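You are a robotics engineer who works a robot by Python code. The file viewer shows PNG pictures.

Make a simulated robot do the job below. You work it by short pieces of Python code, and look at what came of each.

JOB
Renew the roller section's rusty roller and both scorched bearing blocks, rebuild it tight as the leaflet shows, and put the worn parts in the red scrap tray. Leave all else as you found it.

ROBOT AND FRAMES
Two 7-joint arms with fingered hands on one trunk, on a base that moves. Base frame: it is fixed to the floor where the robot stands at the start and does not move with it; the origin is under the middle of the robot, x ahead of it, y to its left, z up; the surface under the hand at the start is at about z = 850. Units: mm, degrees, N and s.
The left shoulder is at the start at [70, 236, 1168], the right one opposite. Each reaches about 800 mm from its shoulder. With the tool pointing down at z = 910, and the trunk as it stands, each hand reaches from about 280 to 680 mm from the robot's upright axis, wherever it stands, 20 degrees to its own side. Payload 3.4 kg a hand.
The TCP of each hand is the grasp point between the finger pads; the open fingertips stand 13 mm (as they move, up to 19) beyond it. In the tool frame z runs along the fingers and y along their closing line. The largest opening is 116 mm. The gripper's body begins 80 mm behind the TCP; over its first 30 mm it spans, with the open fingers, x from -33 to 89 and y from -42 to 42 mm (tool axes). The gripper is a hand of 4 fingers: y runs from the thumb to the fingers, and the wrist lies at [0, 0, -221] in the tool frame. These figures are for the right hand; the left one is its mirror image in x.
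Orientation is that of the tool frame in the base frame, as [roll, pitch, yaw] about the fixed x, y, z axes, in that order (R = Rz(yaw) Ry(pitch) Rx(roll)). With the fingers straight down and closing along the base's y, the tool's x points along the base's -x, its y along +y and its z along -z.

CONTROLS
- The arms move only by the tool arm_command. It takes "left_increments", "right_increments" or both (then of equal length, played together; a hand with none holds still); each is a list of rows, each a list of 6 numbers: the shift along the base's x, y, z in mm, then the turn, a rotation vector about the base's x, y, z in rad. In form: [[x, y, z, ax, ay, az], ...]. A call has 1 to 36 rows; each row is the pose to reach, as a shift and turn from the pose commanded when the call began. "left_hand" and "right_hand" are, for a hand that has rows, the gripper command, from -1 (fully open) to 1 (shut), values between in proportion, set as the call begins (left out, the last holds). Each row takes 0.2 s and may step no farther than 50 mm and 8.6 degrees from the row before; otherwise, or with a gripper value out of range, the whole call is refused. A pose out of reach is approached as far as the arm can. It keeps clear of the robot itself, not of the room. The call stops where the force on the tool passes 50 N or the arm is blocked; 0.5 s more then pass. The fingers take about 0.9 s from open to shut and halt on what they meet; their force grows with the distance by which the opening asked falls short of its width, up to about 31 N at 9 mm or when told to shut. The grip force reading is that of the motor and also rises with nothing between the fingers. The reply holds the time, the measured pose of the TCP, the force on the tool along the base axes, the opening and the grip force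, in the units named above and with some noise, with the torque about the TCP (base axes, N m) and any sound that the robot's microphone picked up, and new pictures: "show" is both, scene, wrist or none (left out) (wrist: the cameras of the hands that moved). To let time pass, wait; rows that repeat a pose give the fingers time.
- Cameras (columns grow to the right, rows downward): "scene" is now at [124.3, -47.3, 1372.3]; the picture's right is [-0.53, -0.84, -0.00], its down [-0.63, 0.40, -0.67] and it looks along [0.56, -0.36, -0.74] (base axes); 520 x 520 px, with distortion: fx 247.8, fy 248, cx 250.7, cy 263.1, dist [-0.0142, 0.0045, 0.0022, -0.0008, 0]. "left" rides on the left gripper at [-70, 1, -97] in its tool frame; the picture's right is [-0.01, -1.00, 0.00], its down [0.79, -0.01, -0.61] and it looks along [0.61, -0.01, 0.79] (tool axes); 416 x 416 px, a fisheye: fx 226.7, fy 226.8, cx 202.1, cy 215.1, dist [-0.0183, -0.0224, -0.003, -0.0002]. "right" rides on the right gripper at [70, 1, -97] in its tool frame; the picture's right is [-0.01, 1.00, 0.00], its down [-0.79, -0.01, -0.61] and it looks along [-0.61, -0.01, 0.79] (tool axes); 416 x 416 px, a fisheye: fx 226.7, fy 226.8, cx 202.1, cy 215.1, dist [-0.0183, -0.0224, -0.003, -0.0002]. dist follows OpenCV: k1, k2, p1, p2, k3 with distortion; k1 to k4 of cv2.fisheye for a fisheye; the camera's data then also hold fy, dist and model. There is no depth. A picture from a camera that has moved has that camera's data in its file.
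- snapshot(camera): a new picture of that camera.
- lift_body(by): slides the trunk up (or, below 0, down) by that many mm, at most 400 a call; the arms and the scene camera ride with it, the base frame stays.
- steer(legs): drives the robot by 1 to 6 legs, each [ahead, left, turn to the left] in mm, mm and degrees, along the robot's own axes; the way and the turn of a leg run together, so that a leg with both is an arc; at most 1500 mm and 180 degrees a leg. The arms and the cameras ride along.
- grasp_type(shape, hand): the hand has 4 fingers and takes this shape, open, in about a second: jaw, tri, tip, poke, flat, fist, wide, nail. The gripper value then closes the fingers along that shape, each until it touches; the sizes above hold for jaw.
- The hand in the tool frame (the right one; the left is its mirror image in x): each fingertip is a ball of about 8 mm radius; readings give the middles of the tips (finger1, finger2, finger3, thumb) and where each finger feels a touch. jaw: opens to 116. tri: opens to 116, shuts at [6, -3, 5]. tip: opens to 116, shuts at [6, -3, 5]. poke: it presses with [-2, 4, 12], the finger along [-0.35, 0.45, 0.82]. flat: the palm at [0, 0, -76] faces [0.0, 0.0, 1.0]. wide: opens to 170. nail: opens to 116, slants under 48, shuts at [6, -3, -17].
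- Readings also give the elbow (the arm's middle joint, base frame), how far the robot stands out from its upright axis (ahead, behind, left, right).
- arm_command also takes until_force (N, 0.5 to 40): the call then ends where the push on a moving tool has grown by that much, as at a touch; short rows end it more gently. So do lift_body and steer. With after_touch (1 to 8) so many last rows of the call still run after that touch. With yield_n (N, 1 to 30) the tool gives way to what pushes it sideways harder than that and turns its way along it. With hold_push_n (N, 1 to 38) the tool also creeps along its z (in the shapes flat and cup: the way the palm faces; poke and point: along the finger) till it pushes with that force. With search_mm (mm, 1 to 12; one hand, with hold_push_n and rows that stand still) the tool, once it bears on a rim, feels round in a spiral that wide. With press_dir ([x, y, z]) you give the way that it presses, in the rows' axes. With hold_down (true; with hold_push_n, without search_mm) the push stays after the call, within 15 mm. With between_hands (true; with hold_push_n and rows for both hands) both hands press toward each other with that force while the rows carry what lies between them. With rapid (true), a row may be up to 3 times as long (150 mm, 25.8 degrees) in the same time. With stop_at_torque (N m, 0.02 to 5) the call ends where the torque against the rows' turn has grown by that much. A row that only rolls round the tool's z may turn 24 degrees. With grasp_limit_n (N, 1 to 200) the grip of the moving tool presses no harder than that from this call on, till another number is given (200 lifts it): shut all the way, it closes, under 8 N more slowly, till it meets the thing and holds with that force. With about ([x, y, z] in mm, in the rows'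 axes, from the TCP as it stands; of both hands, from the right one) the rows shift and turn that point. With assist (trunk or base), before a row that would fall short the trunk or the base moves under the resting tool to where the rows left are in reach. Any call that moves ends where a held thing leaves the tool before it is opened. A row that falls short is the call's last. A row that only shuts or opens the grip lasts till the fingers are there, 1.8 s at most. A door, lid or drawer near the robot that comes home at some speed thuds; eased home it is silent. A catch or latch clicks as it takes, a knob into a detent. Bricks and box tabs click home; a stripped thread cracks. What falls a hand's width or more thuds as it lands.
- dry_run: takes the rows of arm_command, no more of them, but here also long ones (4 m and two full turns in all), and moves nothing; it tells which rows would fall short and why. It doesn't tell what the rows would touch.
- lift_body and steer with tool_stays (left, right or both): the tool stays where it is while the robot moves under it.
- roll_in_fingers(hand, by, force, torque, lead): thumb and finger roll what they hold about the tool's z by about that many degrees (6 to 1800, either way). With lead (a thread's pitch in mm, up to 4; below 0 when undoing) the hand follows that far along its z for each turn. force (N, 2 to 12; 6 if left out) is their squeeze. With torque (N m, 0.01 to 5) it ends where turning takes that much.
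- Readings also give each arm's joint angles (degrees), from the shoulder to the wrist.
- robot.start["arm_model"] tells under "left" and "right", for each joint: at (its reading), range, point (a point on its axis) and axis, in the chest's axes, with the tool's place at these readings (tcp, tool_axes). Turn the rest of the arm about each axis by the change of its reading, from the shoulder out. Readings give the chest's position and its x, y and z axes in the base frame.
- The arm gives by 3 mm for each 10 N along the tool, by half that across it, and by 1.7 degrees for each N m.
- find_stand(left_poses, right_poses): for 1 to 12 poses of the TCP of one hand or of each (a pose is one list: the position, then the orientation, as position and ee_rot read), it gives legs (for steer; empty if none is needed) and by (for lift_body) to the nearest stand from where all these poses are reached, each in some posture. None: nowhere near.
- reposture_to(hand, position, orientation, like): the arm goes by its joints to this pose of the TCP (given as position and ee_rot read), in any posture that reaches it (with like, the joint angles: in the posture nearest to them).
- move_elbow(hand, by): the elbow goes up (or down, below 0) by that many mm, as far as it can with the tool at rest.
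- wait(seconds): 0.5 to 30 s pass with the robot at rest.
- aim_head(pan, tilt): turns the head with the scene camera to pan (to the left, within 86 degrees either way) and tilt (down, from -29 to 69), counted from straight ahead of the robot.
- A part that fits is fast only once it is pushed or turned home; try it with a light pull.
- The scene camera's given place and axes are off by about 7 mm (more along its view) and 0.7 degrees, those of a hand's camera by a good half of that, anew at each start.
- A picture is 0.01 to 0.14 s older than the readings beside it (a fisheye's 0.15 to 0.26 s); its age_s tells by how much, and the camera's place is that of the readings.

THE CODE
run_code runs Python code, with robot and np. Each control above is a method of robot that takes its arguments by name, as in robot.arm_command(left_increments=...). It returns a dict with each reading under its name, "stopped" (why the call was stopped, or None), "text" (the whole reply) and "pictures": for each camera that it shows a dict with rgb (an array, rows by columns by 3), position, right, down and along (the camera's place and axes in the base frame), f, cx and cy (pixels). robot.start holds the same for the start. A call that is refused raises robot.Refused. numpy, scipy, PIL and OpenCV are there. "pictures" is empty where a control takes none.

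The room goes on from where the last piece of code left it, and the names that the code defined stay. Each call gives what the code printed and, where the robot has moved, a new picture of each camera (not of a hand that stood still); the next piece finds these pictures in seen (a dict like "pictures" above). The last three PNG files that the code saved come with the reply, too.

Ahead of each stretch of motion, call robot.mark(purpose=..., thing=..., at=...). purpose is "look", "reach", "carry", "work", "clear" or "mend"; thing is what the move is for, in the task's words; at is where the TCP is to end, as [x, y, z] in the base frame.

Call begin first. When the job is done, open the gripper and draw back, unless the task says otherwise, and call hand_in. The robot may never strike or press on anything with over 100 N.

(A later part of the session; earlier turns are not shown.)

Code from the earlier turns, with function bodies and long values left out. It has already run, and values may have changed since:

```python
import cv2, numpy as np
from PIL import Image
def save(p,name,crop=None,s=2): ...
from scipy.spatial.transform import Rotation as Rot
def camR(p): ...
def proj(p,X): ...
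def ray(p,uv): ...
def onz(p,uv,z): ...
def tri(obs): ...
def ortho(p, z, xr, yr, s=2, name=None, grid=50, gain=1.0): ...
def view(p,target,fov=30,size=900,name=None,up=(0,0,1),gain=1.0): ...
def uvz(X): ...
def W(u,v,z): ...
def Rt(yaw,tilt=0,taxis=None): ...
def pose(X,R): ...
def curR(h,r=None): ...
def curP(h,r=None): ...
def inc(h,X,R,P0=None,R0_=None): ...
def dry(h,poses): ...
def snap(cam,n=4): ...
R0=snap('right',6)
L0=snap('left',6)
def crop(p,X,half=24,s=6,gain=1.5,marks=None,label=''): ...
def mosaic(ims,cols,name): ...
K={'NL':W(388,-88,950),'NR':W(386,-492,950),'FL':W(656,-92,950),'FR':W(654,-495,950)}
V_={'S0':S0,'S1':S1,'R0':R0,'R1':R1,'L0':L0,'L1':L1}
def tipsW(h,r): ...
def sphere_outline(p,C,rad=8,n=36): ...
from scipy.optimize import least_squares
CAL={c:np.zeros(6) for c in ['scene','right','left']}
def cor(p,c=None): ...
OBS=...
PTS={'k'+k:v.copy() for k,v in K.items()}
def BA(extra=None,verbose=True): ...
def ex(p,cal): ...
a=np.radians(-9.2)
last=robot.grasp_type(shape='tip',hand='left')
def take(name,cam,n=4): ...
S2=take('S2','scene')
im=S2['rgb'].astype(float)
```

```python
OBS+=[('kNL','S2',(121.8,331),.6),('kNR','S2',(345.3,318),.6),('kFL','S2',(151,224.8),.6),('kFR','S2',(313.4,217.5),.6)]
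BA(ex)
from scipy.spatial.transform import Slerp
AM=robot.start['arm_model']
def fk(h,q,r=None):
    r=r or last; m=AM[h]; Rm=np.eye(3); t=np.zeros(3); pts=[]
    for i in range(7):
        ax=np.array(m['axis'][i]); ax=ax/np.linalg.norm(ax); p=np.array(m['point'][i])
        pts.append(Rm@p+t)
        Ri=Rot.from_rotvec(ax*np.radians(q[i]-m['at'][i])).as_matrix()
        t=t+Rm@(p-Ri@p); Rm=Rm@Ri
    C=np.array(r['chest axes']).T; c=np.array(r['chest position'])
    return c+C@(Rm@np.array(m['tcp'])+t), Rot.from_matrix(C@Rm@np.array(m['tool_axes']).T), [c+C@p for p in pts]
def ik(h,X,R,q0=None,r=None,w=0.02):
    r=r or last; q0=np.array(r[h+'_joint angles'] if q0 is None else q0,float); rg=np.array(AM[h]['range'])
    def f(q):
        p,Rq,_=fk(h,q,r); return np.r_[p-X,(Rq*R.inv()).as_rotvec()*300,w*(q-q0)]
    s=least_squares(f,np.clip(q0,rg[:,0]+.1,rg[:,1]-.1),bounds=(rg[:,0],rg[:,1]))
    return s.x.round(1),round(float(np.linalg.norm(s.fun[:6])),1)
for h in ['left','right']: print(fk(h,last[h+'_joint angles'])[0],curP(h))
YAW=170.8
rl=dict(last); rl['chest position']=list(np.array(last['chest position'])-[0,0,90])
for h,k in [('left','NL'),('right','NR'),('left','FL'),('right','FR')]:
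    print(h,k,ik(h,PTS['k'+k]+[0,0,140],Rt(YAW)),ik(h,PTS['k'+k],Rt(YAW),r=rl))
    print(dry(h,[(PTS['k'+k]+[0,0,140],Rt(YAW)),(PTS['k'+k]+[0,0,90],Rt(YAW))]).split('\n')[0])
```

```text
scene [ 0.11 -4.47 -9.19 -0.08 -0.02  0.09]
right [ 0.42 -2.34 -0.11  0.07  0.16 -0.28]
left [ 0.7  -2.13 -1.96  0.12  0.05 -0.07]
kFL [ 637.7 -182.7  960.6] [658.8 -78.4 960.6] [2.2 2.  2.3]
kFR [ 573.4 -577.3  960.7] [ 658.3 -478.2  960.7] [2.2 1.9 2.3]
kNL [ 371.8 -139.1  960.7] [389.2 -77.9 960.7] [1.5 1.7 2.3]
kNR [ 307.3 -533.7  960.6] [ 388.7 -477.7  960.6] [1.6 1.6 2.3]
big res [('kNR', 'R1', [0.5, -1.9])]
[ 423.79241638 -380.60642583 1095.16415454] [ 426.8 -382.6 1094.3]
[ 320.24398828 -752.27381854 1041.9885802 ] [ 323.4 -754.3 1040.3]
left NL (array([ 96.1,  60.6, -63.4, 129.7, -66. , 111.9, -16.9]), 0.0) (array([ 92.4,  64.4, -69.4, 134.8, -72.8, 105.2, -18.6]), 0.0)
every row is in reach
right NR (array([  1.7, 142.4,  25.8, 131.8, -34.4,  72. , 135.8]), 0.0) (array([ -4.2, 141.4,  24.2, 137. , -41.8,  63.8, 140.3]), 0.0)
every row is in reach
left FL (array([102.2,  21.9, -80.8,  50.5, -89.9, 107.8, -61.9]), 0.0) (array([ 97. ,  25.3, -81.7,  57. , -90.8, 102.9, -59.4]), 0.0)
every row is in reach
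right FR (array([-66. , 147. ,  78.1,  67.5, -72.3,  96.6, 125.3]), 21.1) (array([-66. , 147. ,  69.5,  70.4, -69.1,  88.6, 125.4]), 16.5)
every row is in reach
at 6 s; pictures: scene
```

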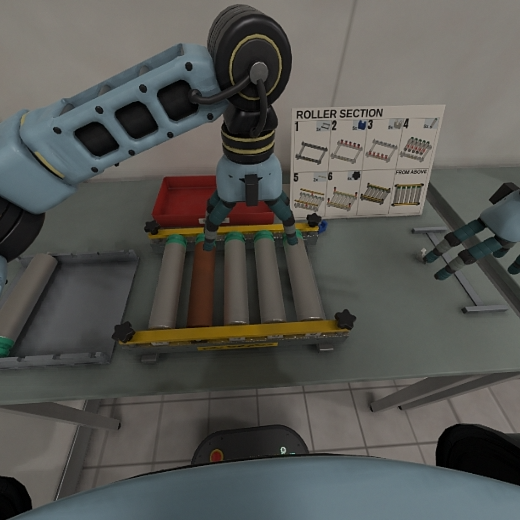

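```python
CMD={h:(curP(h),curR(h)) for h in ['left','right']}
def sync(h=None):
    for k in ([h] if h else ['left','right']): CMD[k]=(curP(k),curR(k))
def dense(h,wps,blend=25):
    Ps=[CMD[h][0]]+[np.array(w[0],float) for w in wps]; Rs=[CMD[h][1]]+[w[1] for w in wps]
    pts=[Ps[0]];qs=[Rs[0].as_quat()]
    for i in range(len(wps)):
        rv=(Rs[i+1]*Rs[i].inv()).as_rotvec(); L=max(np.linalg.norm(Ps[i+1]-Ps[i]),np.degrees(np.linalg.norm(rv))*5.5,1e-3); n=max(int(L),2)
        for t in np.linspace(0,1,n+1)[1:]:
            pts.append(Ps[i]+t*(Ps[i+1]-Ps[i])); q=(Rot.from_rotvec(rv*t)*Rs[i]).as_quat(); qs.append(q if q@qs[-1]>0 else -q)
    A=np.c_[np.array(pts),np.array(qs)]
    if blend and len(wps)>1:
        B=A.copy(); N=len(A)
        for i in range(N):
            k=min(blend,i,N-1-i); B[i]=A[i-k:i+k+1].mean(0)
        A=B
    return A
def rows_for(h,A,n,ease=True,hold=0):
    t=np.arange(1,n+1)/n
    if ease and n>2:
        v=np.minimum(1,np.minimum(np.arange(n)+1,n-np.arange(n))/2.5); t=np.cumsum(v)/v.sum()
    out=[]
    for s in t:
        x=s*(len(A)-1); i=min(int(x),len(A)-2); b=A[i]+(x-i)*(A[i+1]-A[i])
        out.append(inc(h,b[:3],Rot.from_quat(b[3:]),*CMD[h]))
    return out+[out[-1]]*hold
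def gv(o): return float(np.clip(1-2*o/116,-1,1))
def brief(r,hs=('left','right')):
    print('t',r.get('time_s'),'stopped:',r['stopped'])
    for h in hs:
        print(h,'uvz',uvz(r[h+'_position']),'rot',r[h+'_ee_rot'],'F',r[h+'_wrist_force'],'T',r[h+'_torque'],'open',r[h+'_opening'],'grip',r[h+'_grasp_force'],'q',r[h+'_joint angles'])
    skip=('time_s','left_position','left_ee_rot','left_wrist_force:','left_torque:','left_opening','left_grasp_force','left_shape','left_fingertips','left_joint','left_elbow','right_position','right_ee_rot','right_wrist_force:','right_torque:','right_opening','right_grasp_force','right_shape','right_fingertips','right_joint','right_elbow','trunk travel','robot x','stands out','chest','head pan')
    for l in r['text'].split('\n'):
        if l and not l.startswith(skip): print('  |',l)
def go(left=None,right=None,step=38,blend=25,ease=True,hold=0,n=None,quiet=False,check=False,**kw):
    global last
    D={h:dense(h,w,blend) for h,w in [('left',left),('right',right)] if w is not None}
    L=max(len(A) for A in D.values())
    if n is None: n=max(1,int(np.ceil(L/step+(1.6 if ease and L>step else 0))))
    args={h+'_increments':rows_for(h,A,n,ease,hold) for h,A in D.items()}
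    if check:
        t=robot.dry_run(**args)['text']; print(n,'rows:',[l for l in t.split('\n') if 'fingertips' not in l]); return
    r=robot.arm_command(**args,**kw); last=r
    for h,A in D.items():
        CMD[h]=(A[-1,:3].copy(),Rot.from_quat(A[-1,3:]))
        e=np.linalg.norm(curP(h)-CMD[h][0])
        if r['stopped'] or 'hold_push_n' in kw or 'yield_n' in kw: sync(h)
        elif e>3: print('!! off by',round(e,1),h)
    if not quiet: brief(r,list(D))
    return r
def mark(purpose,thing,at): robot.mark(purpose=purpose,thing=thing,at=[round(float(t),1) for t in at])
PIN={'right':np.array([6,-3,0.]),'left':np.array([-6,-3,0.])}
def tcp(h,X,R,pin=None): return np.array(X,float)-R.apply(PIN[h] if pin is None else pin)
R=Rt(YAW)
mark('reach','near star knobs',tcp('right',PTS['kNR'],R))
go(left=[(tcp('left',PTS['kNL']+[0,0,140],R),R)],right=[(tcp('right',PTS['kNR']+[0,0,140],R),R)],left_hand=gv(62),right_hand=gv(62))
print(last['left_fingertips'],last['right_fingertips'],last['chest position'])
R3=take('R3','right');L3=take('L3','left');S3=take('S3','scene')
mosaic([cv2.resize(p['rgb'],None,fx=1.6,fy=1.6,interpolation=cv2.INTER_CUBIC) for p in (L3,R3)],2,'a.png')
```

```text
!! off by 3.5 left
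!! off by 3.6 right
t 9.2 stopped: None
left uvz [ 382.3  -75.1 1104. ] rot [-179.9, -0.1, 170.7] F [-0.2, -0.2, -0.4] T [0.03, 0.03, 0.03] open 60.8 grip 0.0 q [106.8, 64.2, -73.6, 131.7, -62.5, 107.7, -18.6]
right uvz [ 391.7 -474.  1102.6] rot [179.8, 0.0, 170.6] F [0.2, 0.6, 0.3] T [0.01, 0.0, 0.06] open 61.7 grip 0.1 q [-3.7, 135.8, 32.5, 131.6, -39.7, 76.1, 142.3]
  | left joints allow a turn about the tool's z of: [150.0, -190.0]
  | right joints allow a turn about the tool's z of: [40.0, -330.0]
[[-19.4, 38.1, 5.9], [19.0, 37.7, 4.4], [19.0, -37.7, 4.5], [-19.0, -38.7, 5.2]] [[19.0, 39.6, 5.2], [-19.5, 39.6, 5.2], [-18.9, -39.0, 5.2], [19.0, -38.3, 4.3]] [26.1, -296.5, 1169.7]
at 9 s; pictures: scene, right, left, a.png
```

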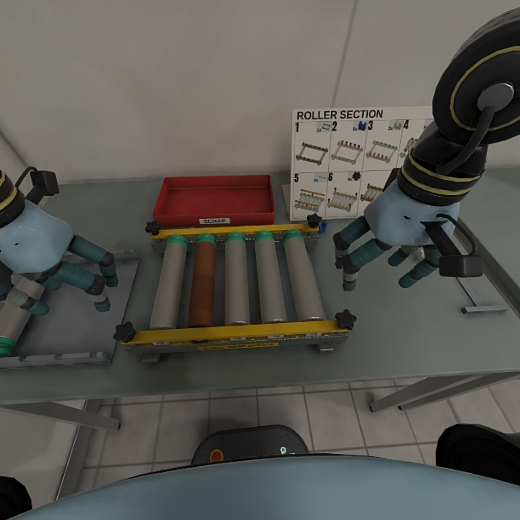

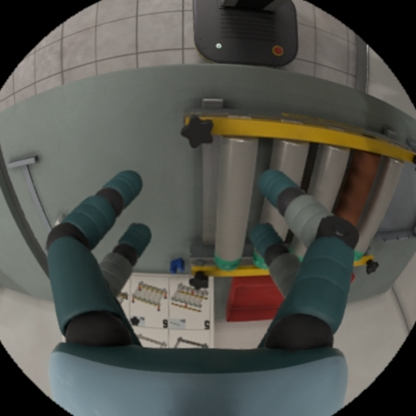

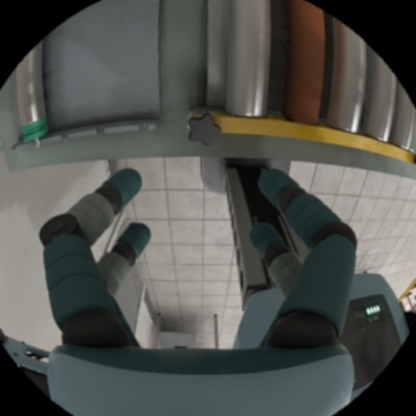

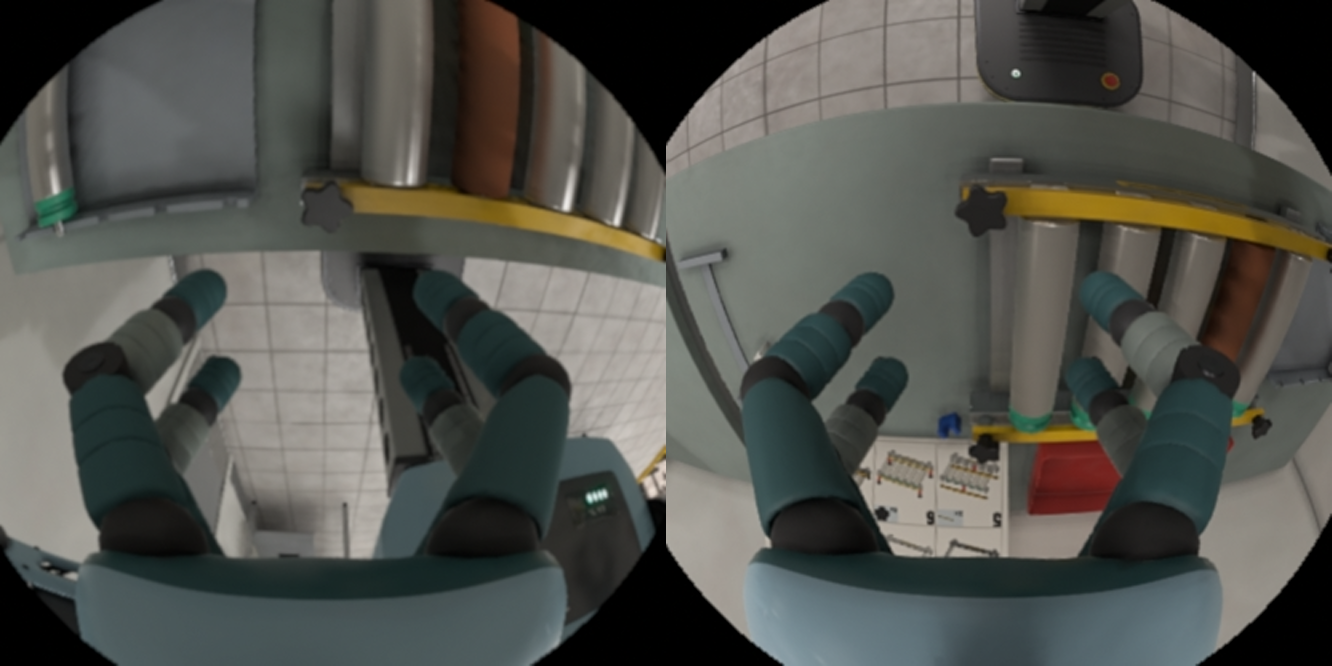

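```python
def now():
    global last
    r=robot.snapshot(camera='scene'); 
    if 'left_position' in r: last=r
    return r
r=now(); print(r.keys()); brief(last); print({h:uvz(CMD[h][0]) for h in CMD})
lst=[('NL','L3'),('NR','R3'),('FR','R3'),('FL','R3')]
mosaic([crop(cor(V_[v]),PTS['k'+k],24,12,label=k+' '+v,marks=[PTS['k'+k]]) for k,v in lst],2,'a.png')
print([proj(cor(V_[v]),PTS['k'+k]).round(1) for k,v in lst])
```

```text
dict_keys(['stopped', 'text', 'taken', 'pictures'])
t 9.2 stopped: None
left uvz [ 382.3  -75.1 1104. ] rot [-179.9, -0.1, 170.7] F [-0.2, -0.2, -0.4] T [0.03, 0.03, 0.03] open 60.8 grip 0.0 q [106.8, 64.2, -73.6, 131.7, -62.5, 107.7, -18.6]
right uvz [ 391.7 -474.  1102.6] rot [179.8, 0.0, 170.6] F [0.2, 0.6, 0.3] T [0.01, 0.0, 0.06] open 61.7 grip 0.1 q [-3.7, 135.8, 32.5, 131.6, -39.7, 76.1, 142.3]
  | left joints allow a turn about the tool's z of: [150.0, -190.0]
  | right joints allow a turn about the tool's z of: [40.0, -330.0]
{'left': array([ 383.2,  -74.9, 1100.7]), 'right': array([ 394.7, -474.7, 1100.6])}
[array([[203.5, 128. ]]), array([[197.8, 132.2]]), array([[200.2, 284.9]]), array([[373.7, 268.6]])]
at 9 s; pictures: a.png
```

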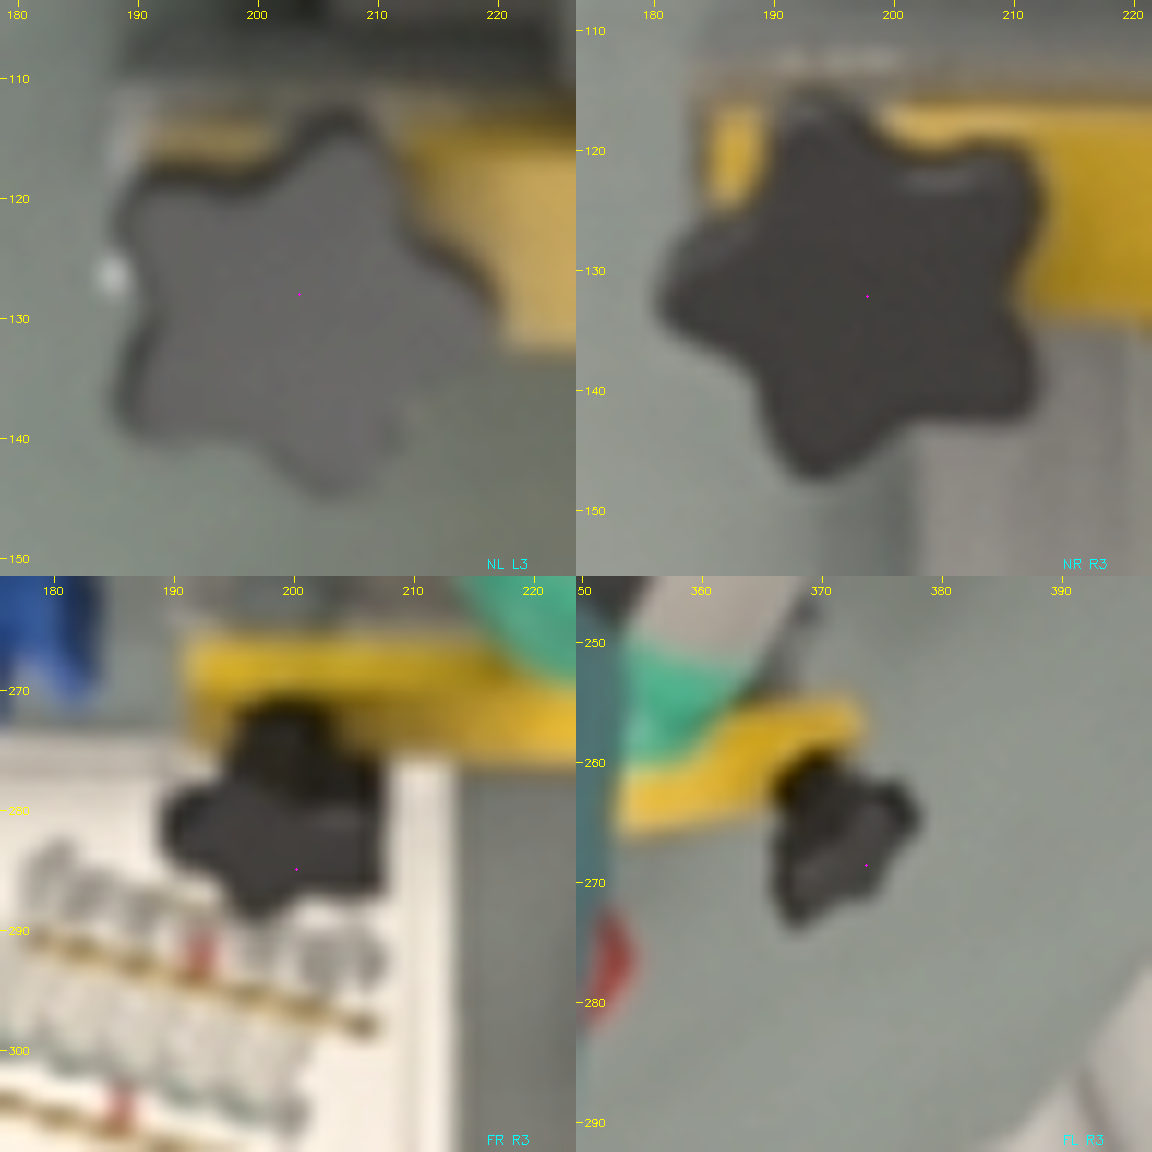

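```python
OBS+=[('kNL','L3',(202.6,130),.5),('kNR','R3',(198.2,132.4),.5),('kFR','R3',(198.8,283.8),.6),('kFL','R3',(372.5,268),.8)]
BA(ex)
# camera offset in tool frame from the start readings
CT={}
for h,p in [('right',R0),('left',L0)]:
    Rr=curR(h,robot.start); CT[h]=(Rr.inv().apply(p['position']-curP(h,robot.start)),Rr.inv().as_matrix()@camR(p).T); print(CT[h][0])
for h,p in [('right',R3),('left',L3)]:
    print(uvz(p['position']-curR(h).apply(CT[h][0])))
mark('reach','near star knobs',PTS['kNR']+[0,0,50])
last=robot.lift_body(by=-90); brief(last); print(last['chest position'])
R4=take('R4','right');L4=take('L4','left')
mosaic([crop(cor(V_[v]),PTS['k'+k],40,7,label=k+' '+v,marks=[PTS['k'+k]]) for k,v in [('NL','L4'),('NR','R4')]],2,'a.png')
print([proj(cor(V_[v]),PTS['k'+k]).round(1) for k,v in [('NL','L4'),('NR','R4')]])
```

```text
scene [-0.82 -4.94 -9.25 -0.13  0.01  0.11]
right [ 0.56 -2.68 -0.79 -0.1   0.38 -0.34]
left [ 0.73 -3.36 -3.03  0.15 -0.03  0.06]
kFL [ 637.5 -182.2  960.8] [658.5 -78.  960.8] [2.1 1.8 2.3]
kFR [ 572.8 -576.8  960.9] [ 657.7 -477.8  960.9] [2.1 1.8 2.3]
kNL [ 372.3 -138.4  960.9] [389.6 -77.1 960.9] [1.5 1.5 2.3]
kNR [ 307.5 -532.8  960.9] [ 388.7 -476.8  960.9] [1.5 1.5 2.3]
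big res []
[ 71.17128311  -0.62882408 -98.077179  ]
[-70.4          0.67086689 -97.89897823]
[ 392.5 -473.  1102.3]
[ 381.1  -75.4 1102.1]
t 10.8 stopped: None
left uvz [ 381.7  -75.6 1012.8] rot [-179.9, 0.0, 170.7] F [-0.1, 0.0, -0.7] T [0.02, -0.04, 0.0] open 60.8 grip 0.0 q [108.2, 64.1, -74.5, 131.3, -62.0, 107.6, -18.7]
right uvz [ 391.4 -474.1 1012.6] rot [179.8, 0.1, 170.6] F [0.5, 0.4, -0.1] T [-0.02, 0.03, 0.02] open 61.7 grip 0.1 q [-4.0, 135.5, 33.2, 131.3, -39.9, 76.7, 142.6]
[25.5, -296.7, 1078.6]
[array([[203.7, 161.1]]), array([[197.7, 165.6]])]
at 11 s; pictures: scene, right, left, a.png
```

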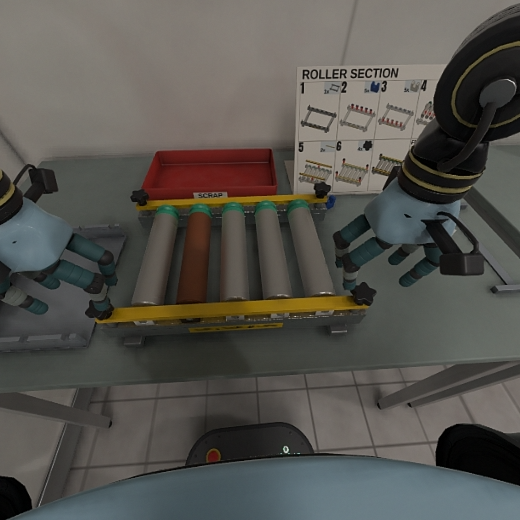

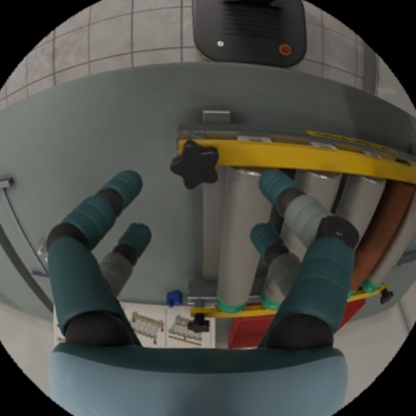

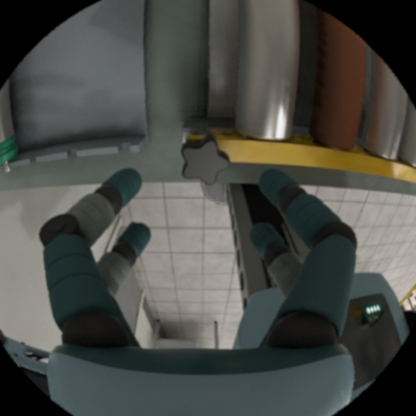

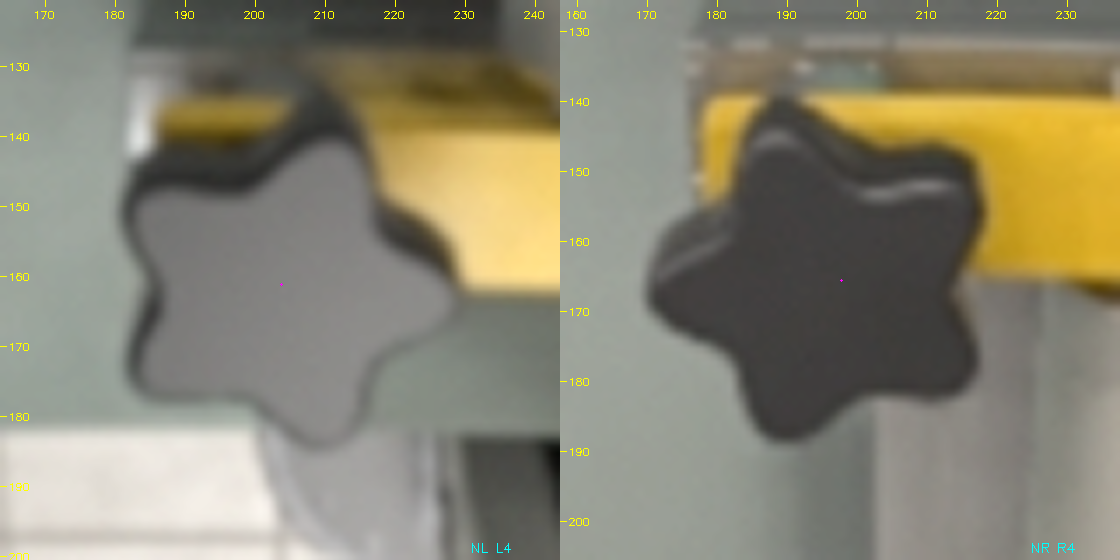

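```python
OBS+=[('kNL','L4',(203.4,162.7),.5),('kNR','R4',(196.2,166.8),.5)]
S4=take('S4','scene')
BA(ex)
def sil(p,v,z,r,us):
    c=uvz(p['position']); d=np.array([v-c[1],z-c[2]]); L=np.linalg.norm(d); d/=L; n=np.array([-d[1],d[0]]); al=np.arcsin(r/L); out=[]
    for s in (1,-1):
        t=np.array([v,z])+r*(s*n*np.cos(al)-d*np.sin(al)); out.append(np.array([W(u,t[0],t[1]) for u in us]))
    return out
def overlay(p,pts,name=None,s=3,crop_=None,gain=1.3):
    q=cor(p); im=cv2.resize(np.clip(p['rgb']*gain,0,255).astype(np.uint8),None,fx=s,fy=s,interpolation=cv2.INTER_CUBIC)
    for m in proj(q,pts): cv2.circle(im,(int(round((m[0]+.5)*s-.5)),int(round((m[1]+.5)*s-.5))),1,(255,0,255),-1)
    if crop_: im=im[crop_[1]*s:crop_[3]*s,crop_[0]*s:crop_[2]*s]
    if name: Image.fromarray(im).save(name)
    return im
from scipy.ndimage import map_coordinates,gaussian_filter
def gmag(p):
    if 'gm' not in p:
        g=p['rgb'].astype(float); p['gm']=np.sqrt(sum(gaussian_filter(g[...,c],.8,order=o)**2 for c in range(3) for o in [(0,1),(1,0)]))
    return p['gm']
def score(p,q,X):
    uv=proj(q,X); return np.minimum(map_coordinates(gmag(p),[uv[:,1],uv[:,0]],order=1),25).mean()
from scipy.optimize import minimize
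VC=-277.3
vs=['R0','R3','R4','L1','L3','L4','L0','S2','S4','S0']; Q={v:cor(V_[v]) for v in vs}
us=np.linspace(420,470,8)
def f(x): return -sum(score(V_[v],Q[v],np.vstack([e for k in range(-2,3) for e in sil(Q[v],x[0]+k*x[1],x[2],x[3],us)])) for v in vs)
best=min((minimize(f,[VC,75,z,r],method='Nelder-Mead',options=dict(initial_simplex=np.array([VC,75,z,r])+np.vstack([np.zeros(4),np.eye(4)*1.5]))) for z in (905,910,915,920) for r in (23,25)),key=lambda s:s.fun)
print(best.x,best.fun)
x=best.x
def model(v,zs=937):
    pts=[e for k in range(-2,3) for e in sil(cor(V_[v]),x[0]+k*x[1],x[2],x[3],np.linspace(405,640,12))]
    pts+=[np.array([W(u,vv,zs) for vv in np.linspace(VC-212,VC+212,25)]) for u in (379,399,648,668)]
    return np.vstack(pts)
overlay(R4,model('R4'),'a.png',4,(150,100,416,360)); overlay(L4,model('L4'),'b.png',4,(150,0,416,220)); overlay(S4,model('S4'),'c.png',4,(70,170,390,350))
```

```text
scene [-0.48 -5.17 -9.94 -0.13 -0.01  0.06]
right [ 1.25 -3.1  -1.64 -0.21  0.24 -0.47]
left [ 1.14 -4.26 -2.7  -0.03 -0.07  0.09]
kFL [ 637.3 -182.   961.3] [658.2 -77.8 961.3] [2.1 1.8 2.4]
kFR [ 573.  -577.   961.3] [ 657.8 -478.   961.3] [2.2 1.7 2.4]
kNL [ 371.8 -138.5  961.3] [389.1 -77.3 961.3] [1.5 1.5 2.3]
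kNR [ 307.4 -533.3  961.3] [ 388.7 -477.3  961.3] [1.6 1.4 2.3]
big res [('kNL', 'L0', [-0.3, 1.0]), ('kNR', 'R3', [-0.8, 0.1])]
[-277.51526097   73.5361669   916.66111202   25.05311043] -134.80761516271593
at 11 s; pictures: a.png, b.png, c.png
```

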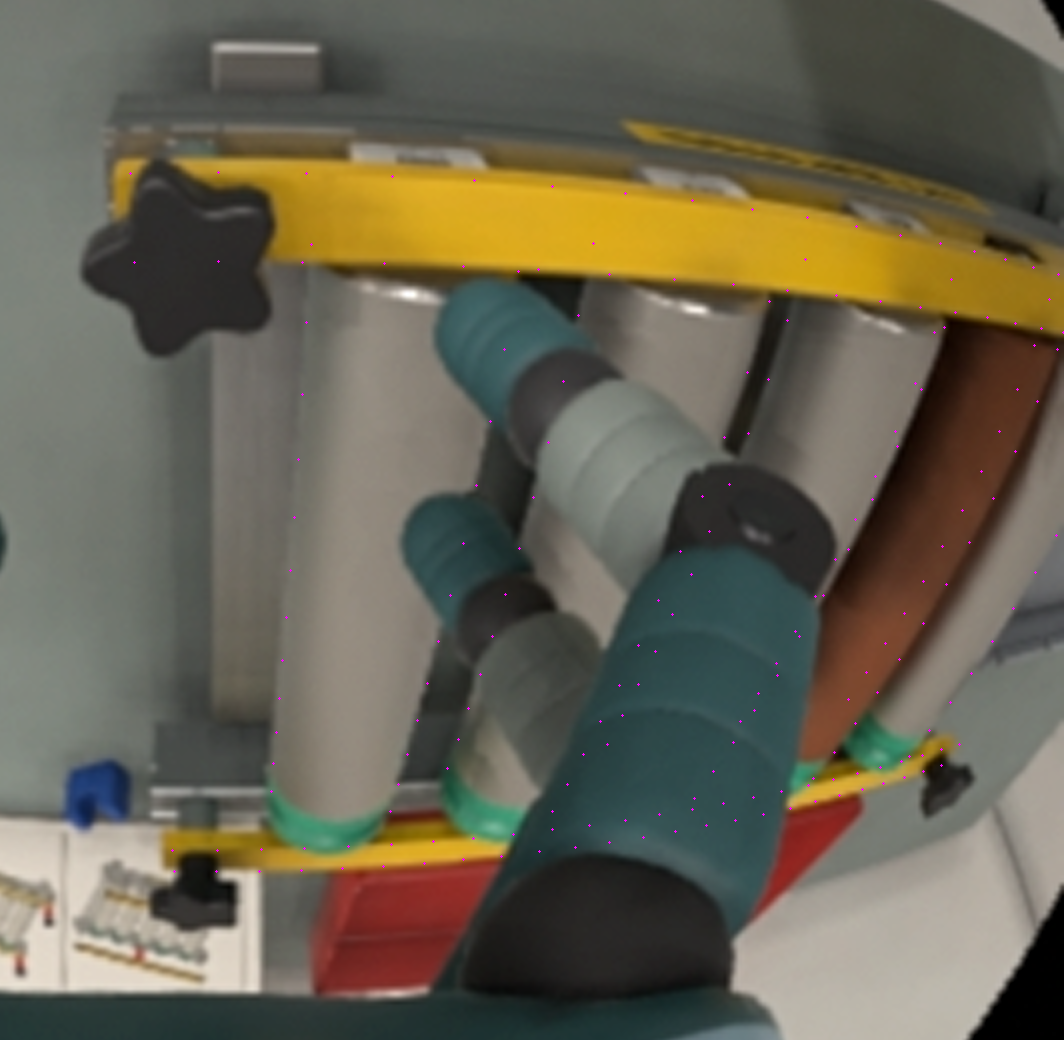

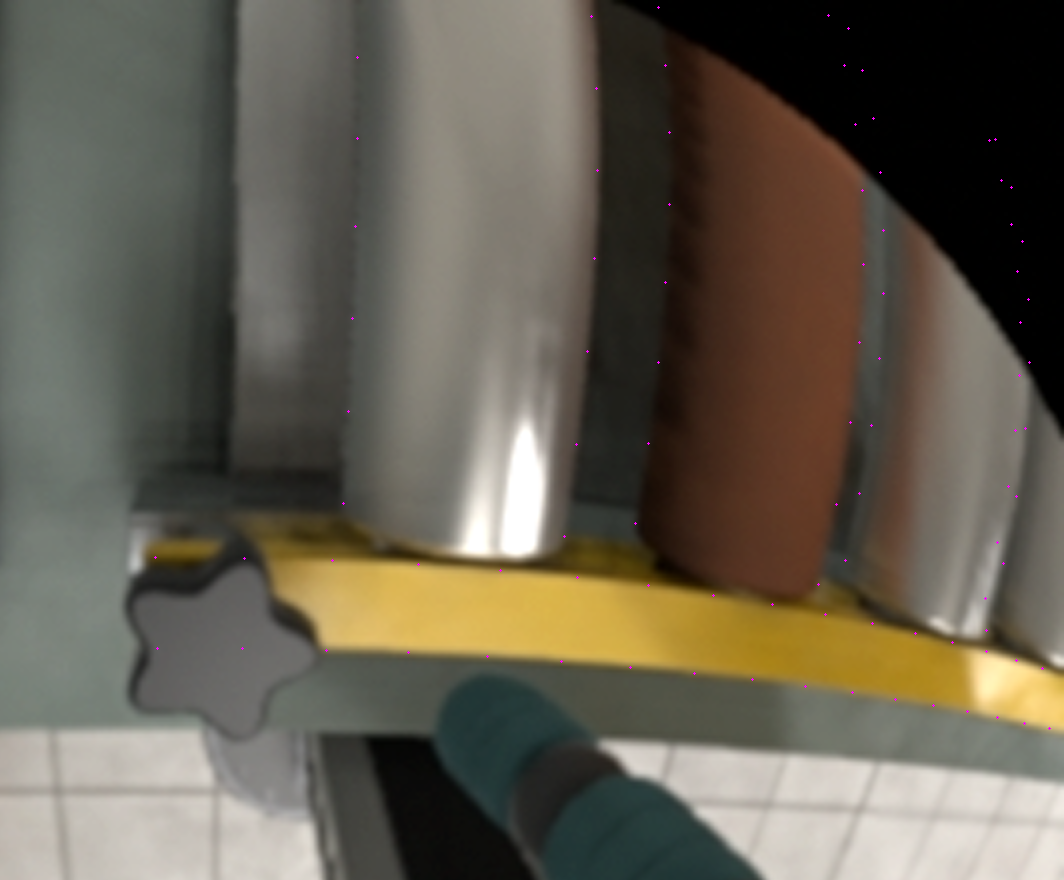

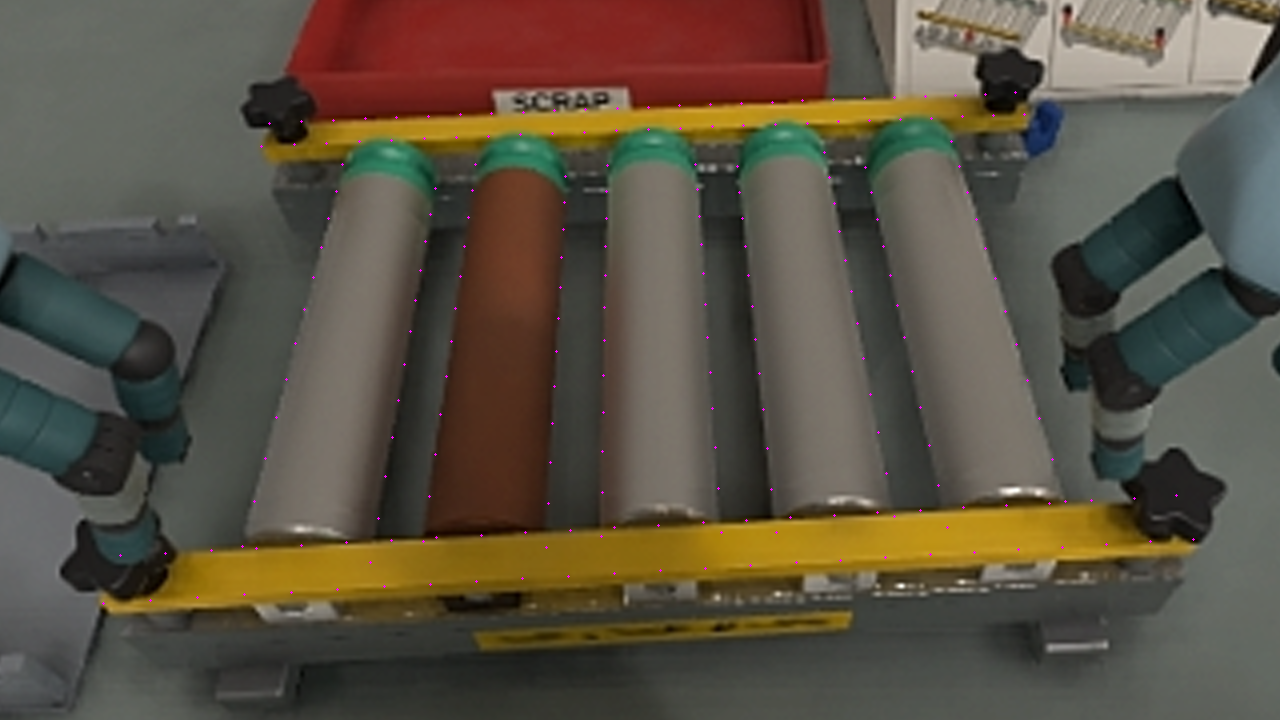

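```python
def lobeang(p,tips,z=961.3):
    q=cor(p); X=np.array([onz(q,t,z) for t in tips]); c=X.mean(0); d=X-c
    an=np.arctan2(d[:,1],d[:,0]); return np.degrees(np.angle(np.exp(5j*an).sum())/5)%72, np.hypot(d[:,0],d[:,1]).mean(), c
aNL=lobeang(L4,[(211,140.5),(229,163),(210,184.5),(183.5,177),(183.5,148.5)]); aNR=lobeang(R4,[(188,144),(217,153),(216.5,181),(189,188.5),(170.5,167.5)])
print(aNL,aNR)
def nearyaw(a,y0): return y0+((a-y0+18)%36-18)
yl=nearyaw(aNL[0],45); yr=nearyaw(aNR[0],158); print(yl,yr)
sync()
ZG=960.
kl=np.r_[PTS['kNL'][:2],ZG]; kr=np.r_[PTS['kNR'][:2],ZG]
wl=[(kl+[0,0,22],Rt(yl)),(kl,Rt(yl))]; wr=[(kr+[0,0,22],Rt(yr)),(kr,Rt(yr))]
go(left=wl,right=wr,check=True)
mark('reach','near star knobs',kr)
go(left=wl,right=wr,step=42,blend=10,left_hand=gv(46),right_hand=gv(46))
print(uvz(kl),uvz(kr))
```

```text
(np.float64(44.774496985130774), np.float64(18.31741800808509), array([ 371.14622129, -138.32809245,  961.3       ])) (np.float64(44.39683215231253), np.float64(18.898572440071863), array([ 308.2074807, -533.7949435,  961.3      ]))
44.774496985130774 152.39683215231253
21 rows: ['every row is in reach']
t 15.1 stopped: None
left uvz [389.2 -77.9 960.2] rot [-179.9, 0.4, 44.9] F [0.0, -0.2, 0.2] T [0.0, 0.02, 0.03] open 45.0 grip 0.1 q [91.0, 64.9, -67.7, 135.3, -72.5, 105.7, -144.3]
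right uvz [ 388.7 -477.5  961. ] rot [-179.9, -0.3, 152.7] F [0.9, 0.0, 0.0] T [0.0, 0.01, -0.01] open 46.2 grip 0.0 q [-7.3, 136.8, 27.9, 137.2, -45.5, 67.1, 162.4]
  | left joints allow a turn about the tool's z of: [30.0, -320.0]
  | right joints allow a turn about the tool's z of: [10.0, -350.0]
[389.1 -77.3 960. ] [ 388.7 -477.3  960. ]
at 15 s; pictures: scene, right, left
```

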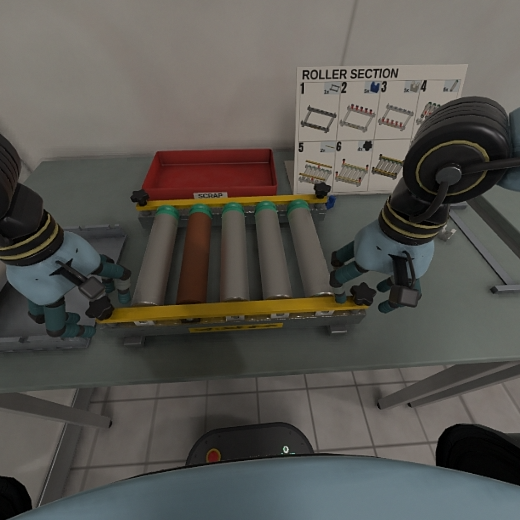

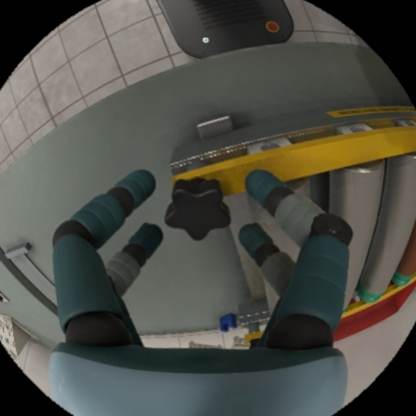

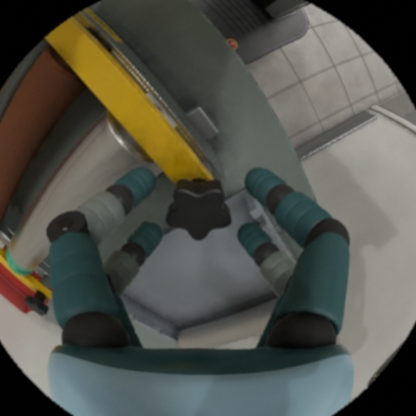

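```python
R5=take('R5','right');L5=take('L5','left')
def toolpts(h,pts): return curP(h)+curR(h).apply(np.array(pts,float))
ims=[]
for h,p,k in [('left',L5,'NL'),('right',R5,'NR')]:
    q=cor(p); mk=np.vstack([PTS['k'+k]]+[sphere_outline(q,T) for T in tipsW(h,last)])
    ims.append(crop(q,(201,208),85,4,marks=mk,label=h)); print(proj(q,PTS['k'+k]),proj(q,toolpts(h,[[0,0,-1]])))
mosaic(ims,2,'a.png')
mosaic([crop(cor(p),(199,208),40,8) for p in (L5,R5)],2,'b.png')
```

```text
[[198.45897347 219.56334563]] [[197.72771204 218.75729036]]
[[201.0062269  213.38324478]] [[200.65799434 214.22897996]]
at 15 s; pictures: a.png, b.png
```

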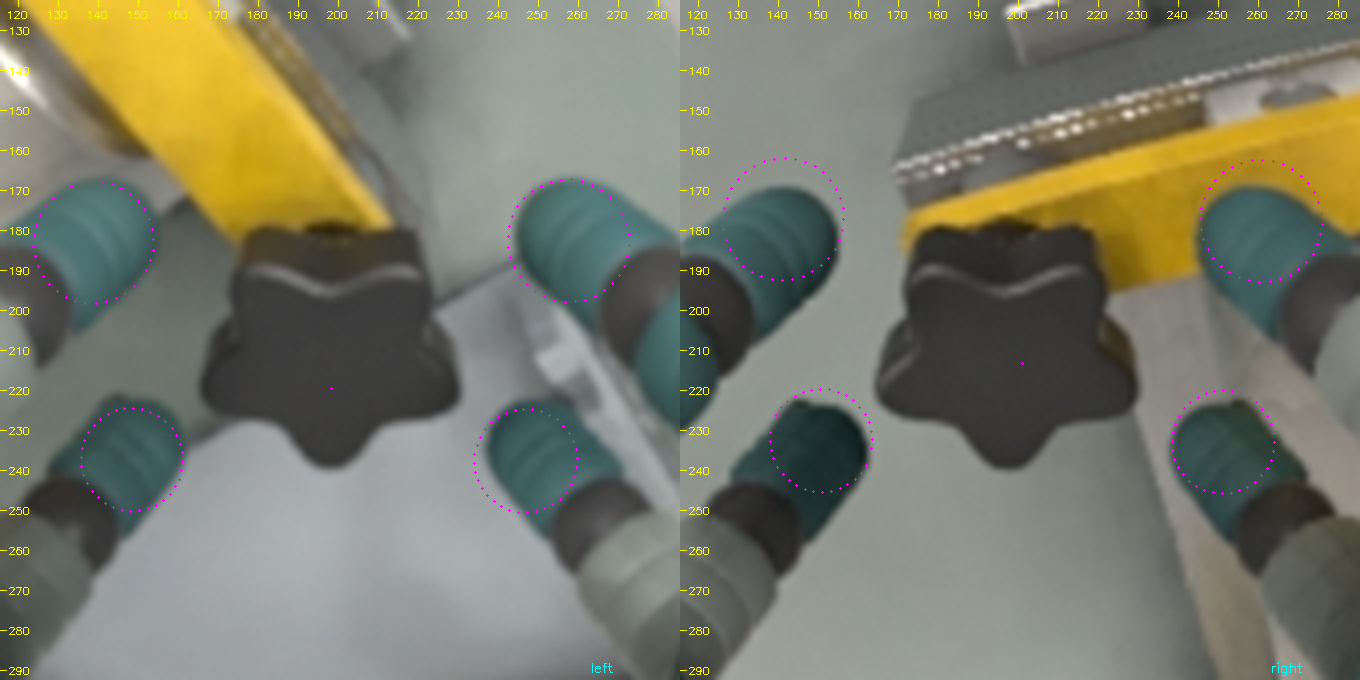

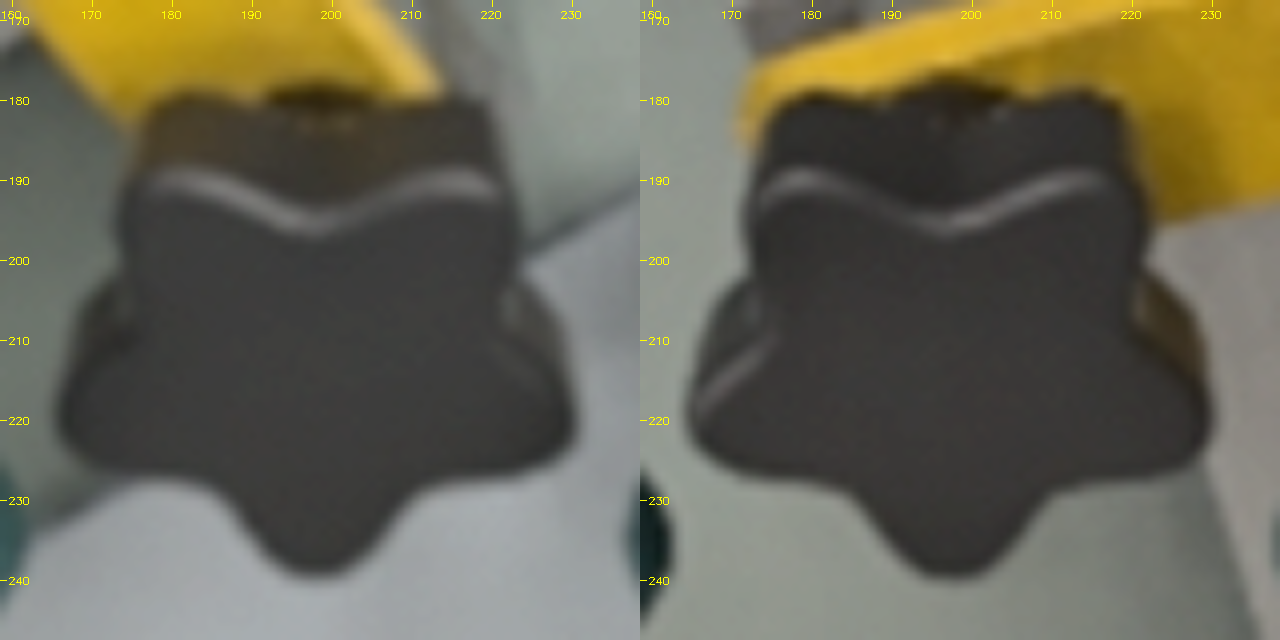

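```python
OBS+=[('kNL','L5',(198.3,213.3),.5),('kNR','R5',(197.3,213.3),.5)]
KN=[]
for h,v,px in [('left','L5',[(138,183),(259,183),(149,236),(251,236)]),('right','R5',[(140,184),(261,184),(149.5,236.5),(251.5,236.5)])]:
    o=last[h+'_opening']/2+8
    T=toolpts(h,[[sx*19,sy*o,5] for sx in (1,-1) for sy in (1,-1)]); uv=proj(cor(V_[v]),T)
    for t,u_ in zip(T,uv):
        j=np.argmin(np.linalg.norm(np.array(px)-u_,axis=1)); KN.append((v,t,px[j]))
def ex2(p,cal):
    r=ex(p,cal)
    for v,t,uv in KN: r+=list((proj(cor(V_[v],cal[V_[v]['cam']]),t)[0]-uv)/1.3)
    return r
BA(ex2)
print([ (proj(cor(V_[v]),t)[0]-uv).round(1).tolist() for v,t,uv in KN])
print(uvz(curP('left')),uvz(curP('right')))
```

```text
scene [ 0.17 -2.5  -8.41 -0.15  0.07  0.09]
right [ 1.98 -5.84 -1.05 -0.15  0.02 -0.55]
left [ 1.49 -3.94 -0.82  0.01 -0.    0.24]
kFL [ 635.2 -183.1  958.7] [656.3 -79.2 958.7] [1.3 0.7 0.8]
kFR [ 570.6 -577.5  958.8] [ 655.6 -478.8  958.8] [1.4 0.8 0.8]
kNL [ 370.  -139.3  958.8] [387.6 -78.4 958.8] [0.4 0.3 0.7]
kNR [ 305.3 -533.6  958.9] [ 386.7 -477.9  958.9] [0.6 0.5 0.8]
big res [('kNR', 'R3', [-1.1, 0.0]), ('kNR', 'R4', [-0.5, -0.8]), ('kNR', 'R5', [1.0, 0.0])]
[[-1.4, 0.4], [-3.8, 0.9], [-0.3, -1.1], [-2.7, -0.8], [-0.8, -0.4], [0.3, -0.4], [-0.5, 1.1], [0.8, 0.8]]
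[389.2 -77.9 960.2] [ 388.7 -477.5  961. ]
at 15 s; pictures: none, as the robot has not moved
```

```python
sync()
ZG=958.5
kl=np.r_[PTS['kNL'][:2],ZG]; kr=np.r_[PTS['kNR'][:2],ZG]
mark('reach','near star knobs',kr)
go(left=[(kl,Rt(yl))],right=[(kr,Rt(yr))],hold=3,left_hand=1,right_hand=1,grasp_limit_n=20)
print(last['left_fingertips'],last['right_fingertips'])
def wrists(name='a.png',half=85,s=4,hs=('left','right'),c=(201,208)):
    mosaic([crop(snap(h,2),c,half,s,label=h) for h in hs],len(hs),name)
wrists()
```

```text
t 16.4 stopped: None
left uvz [386.8 -77.3 960.6] rot [179.8, 0.0, 45.1] F [-0.4, 0.1, 0.7] T [0.02, 0.03, -0.03] open 9.5 grip 0.0 q [90.9, 65.1, -67.6, 136.0, -72.7, 105.3, -143.8]
right uvz [ 386.1 -477.1  959.2] rot [-179.9, 0.2, 152.2] F [-0.3, 1.1, 0.1] T [-0.02, -0.02, 0.01] open 17.1 grip 0.1 q [-6.7, 136.7, 27.4, 138.2, -46.1, 66.3, 163.4]
  | left_mean force: [0.3, 0.02, -0.04]
  | left_touch: [[-14.0, 12.6, 4.4], [12.4, 15.7, 5.1], [11.4, -12.2, 4.5], [-13.1, -10.0, 4.8]]
  | right_mean force: [-0.4, -0.2, -0.03]
  | right_touch: [[13.8, 12.1, 4.8], -, -, [13.0, -14.2, 5.2]]
  | left joints allow a turn about the tool's z of: [30.0, -320.0]
  | right joints allow a turn about the tool's z of: [10.0, -350.0]
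[[-19.5, 17.9, 5.3], [19.0, 17.1, 5.3], [19.4, -12.2, 4.6], [-18.8, -14.2, 4.8]] [[19.4, 17.0, 5.1], [-19.3, 14.7, 4.8], [-18.7, -14.7, 5.1], [19.3, -19.1, 4.6]]
at 16 s; pictures: scene, right, left, a.png
```

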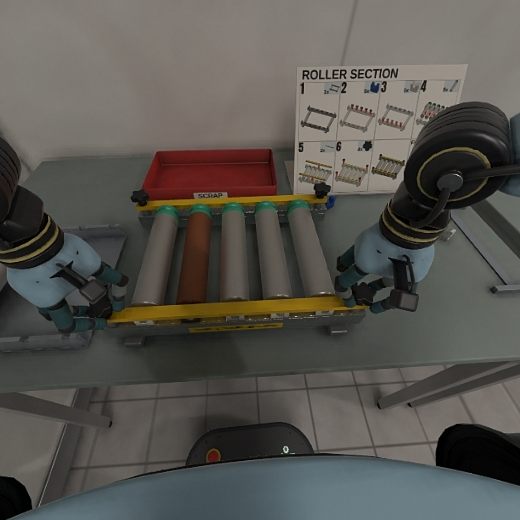

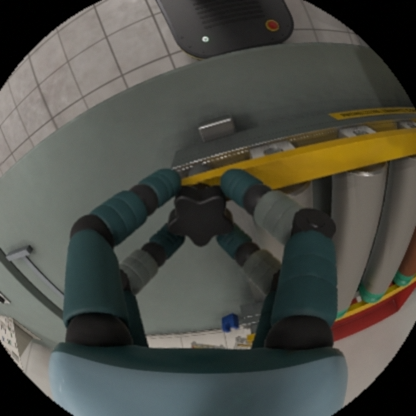

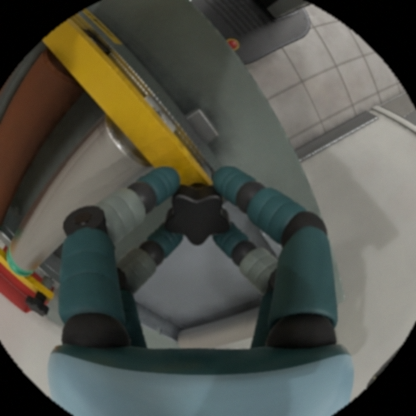

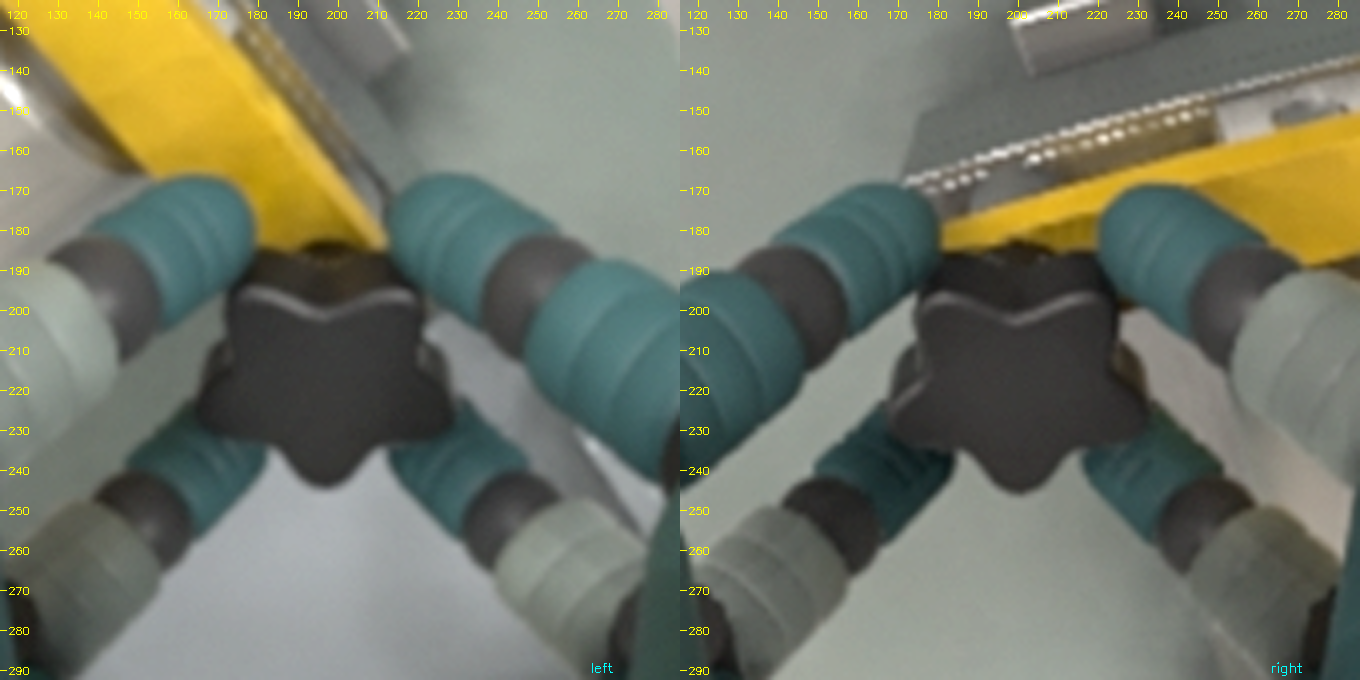

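```python
def spin(dl=None,dr=None,dz=0,per=20,hold=0,quiet=False,lead_in=0,**kw):
    # turn about the vertical (deg, + = counter-clockwise from above), rising dz in all
    global last
    m=max(abs(d) for d in (dl,dr) if d is not None); n=int(np.ceil(m/per-1e-6)); args={}
    for h,d in (('left',dl),('right',dr)):
        if d is None: continue
        z=dz[h] if isinstance(dz,dict) else dz
        ax=-curR(h).apply([0,0,1.]) if False else np.array([0,0,1.])
        rows=[[0,0,0,0,0,0]]*lead_in+[[0,0,float(z*(i+1)/n)]+[float(t) for t in ax*np.radians(d*(i+1)/n)] for i in range(n)]
        args[h+'_increments']=rows+[rows[-1]]*hold
    last=robot.arm_command(**args,**kw)
    if not quiet: brief(last,[k.split('_')[0] for k in args])
    return last
mark('work','near star knobs',kr)
spin(24,24,dz=0.1,per=8,lead_in=1,stop_at_torque=1.5)
print(last['left_fingertips'],last['right_fingertips'])
wrists()
```

```text
t 17.9 stopped: None
left uvz [387.1 -79.3 959.7] rot [-179.9, -0.5, 68.4] F [2.9, -9.0, 0.2] T [0.15, 0.0, -0.01] open 8.0 grip 20.0 q [91.6, 64.5, -68.5, 135.7, -72.9, 105.5, -120.2]
right uvz [ 387.7 -478.4  956.4] rot [179.6, 0.0, 176.2] F [-1.4, 2.8, 0.8] T [0.03, -0.02, -0.05] open 14.8 grip 19.9 q [-10.1, 132.1, 31.2, 138.3, -49.5, 69.7, 142.8]
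  | left_touch: [[-16.0, 8.4, 3.2], [17.5, 5.9, 3.6], [15.9, -7.1, 4.2], [-14.6, -1.8, -1.3]]
  | right_touch: [[17.2, 11.8, 4.0], [-16.7, 5.5, 4.5], [-16.2, -5.7, 3.6], [16.3, -11.0, 3.0]]
  | left joints allow a turn about the tool's z of: [50.0, -290.0]
  | right joints allow a turn about the tool's z of: [40.0, -330.0]
[[-19.6, 10.6, 3.5], [19.4, 11.3, 4.0], [19.4, -8.5, 5.1], [-19.4, 0.2, -1.5]] [[18.9, 14.6, 4.1], [-18.6, 8.5, 4.1], [-19.3, -9.6, 4.1], [20.0, -14.1, 3.1]]
at 18 s; pictures: scene, right, left, a.png
```

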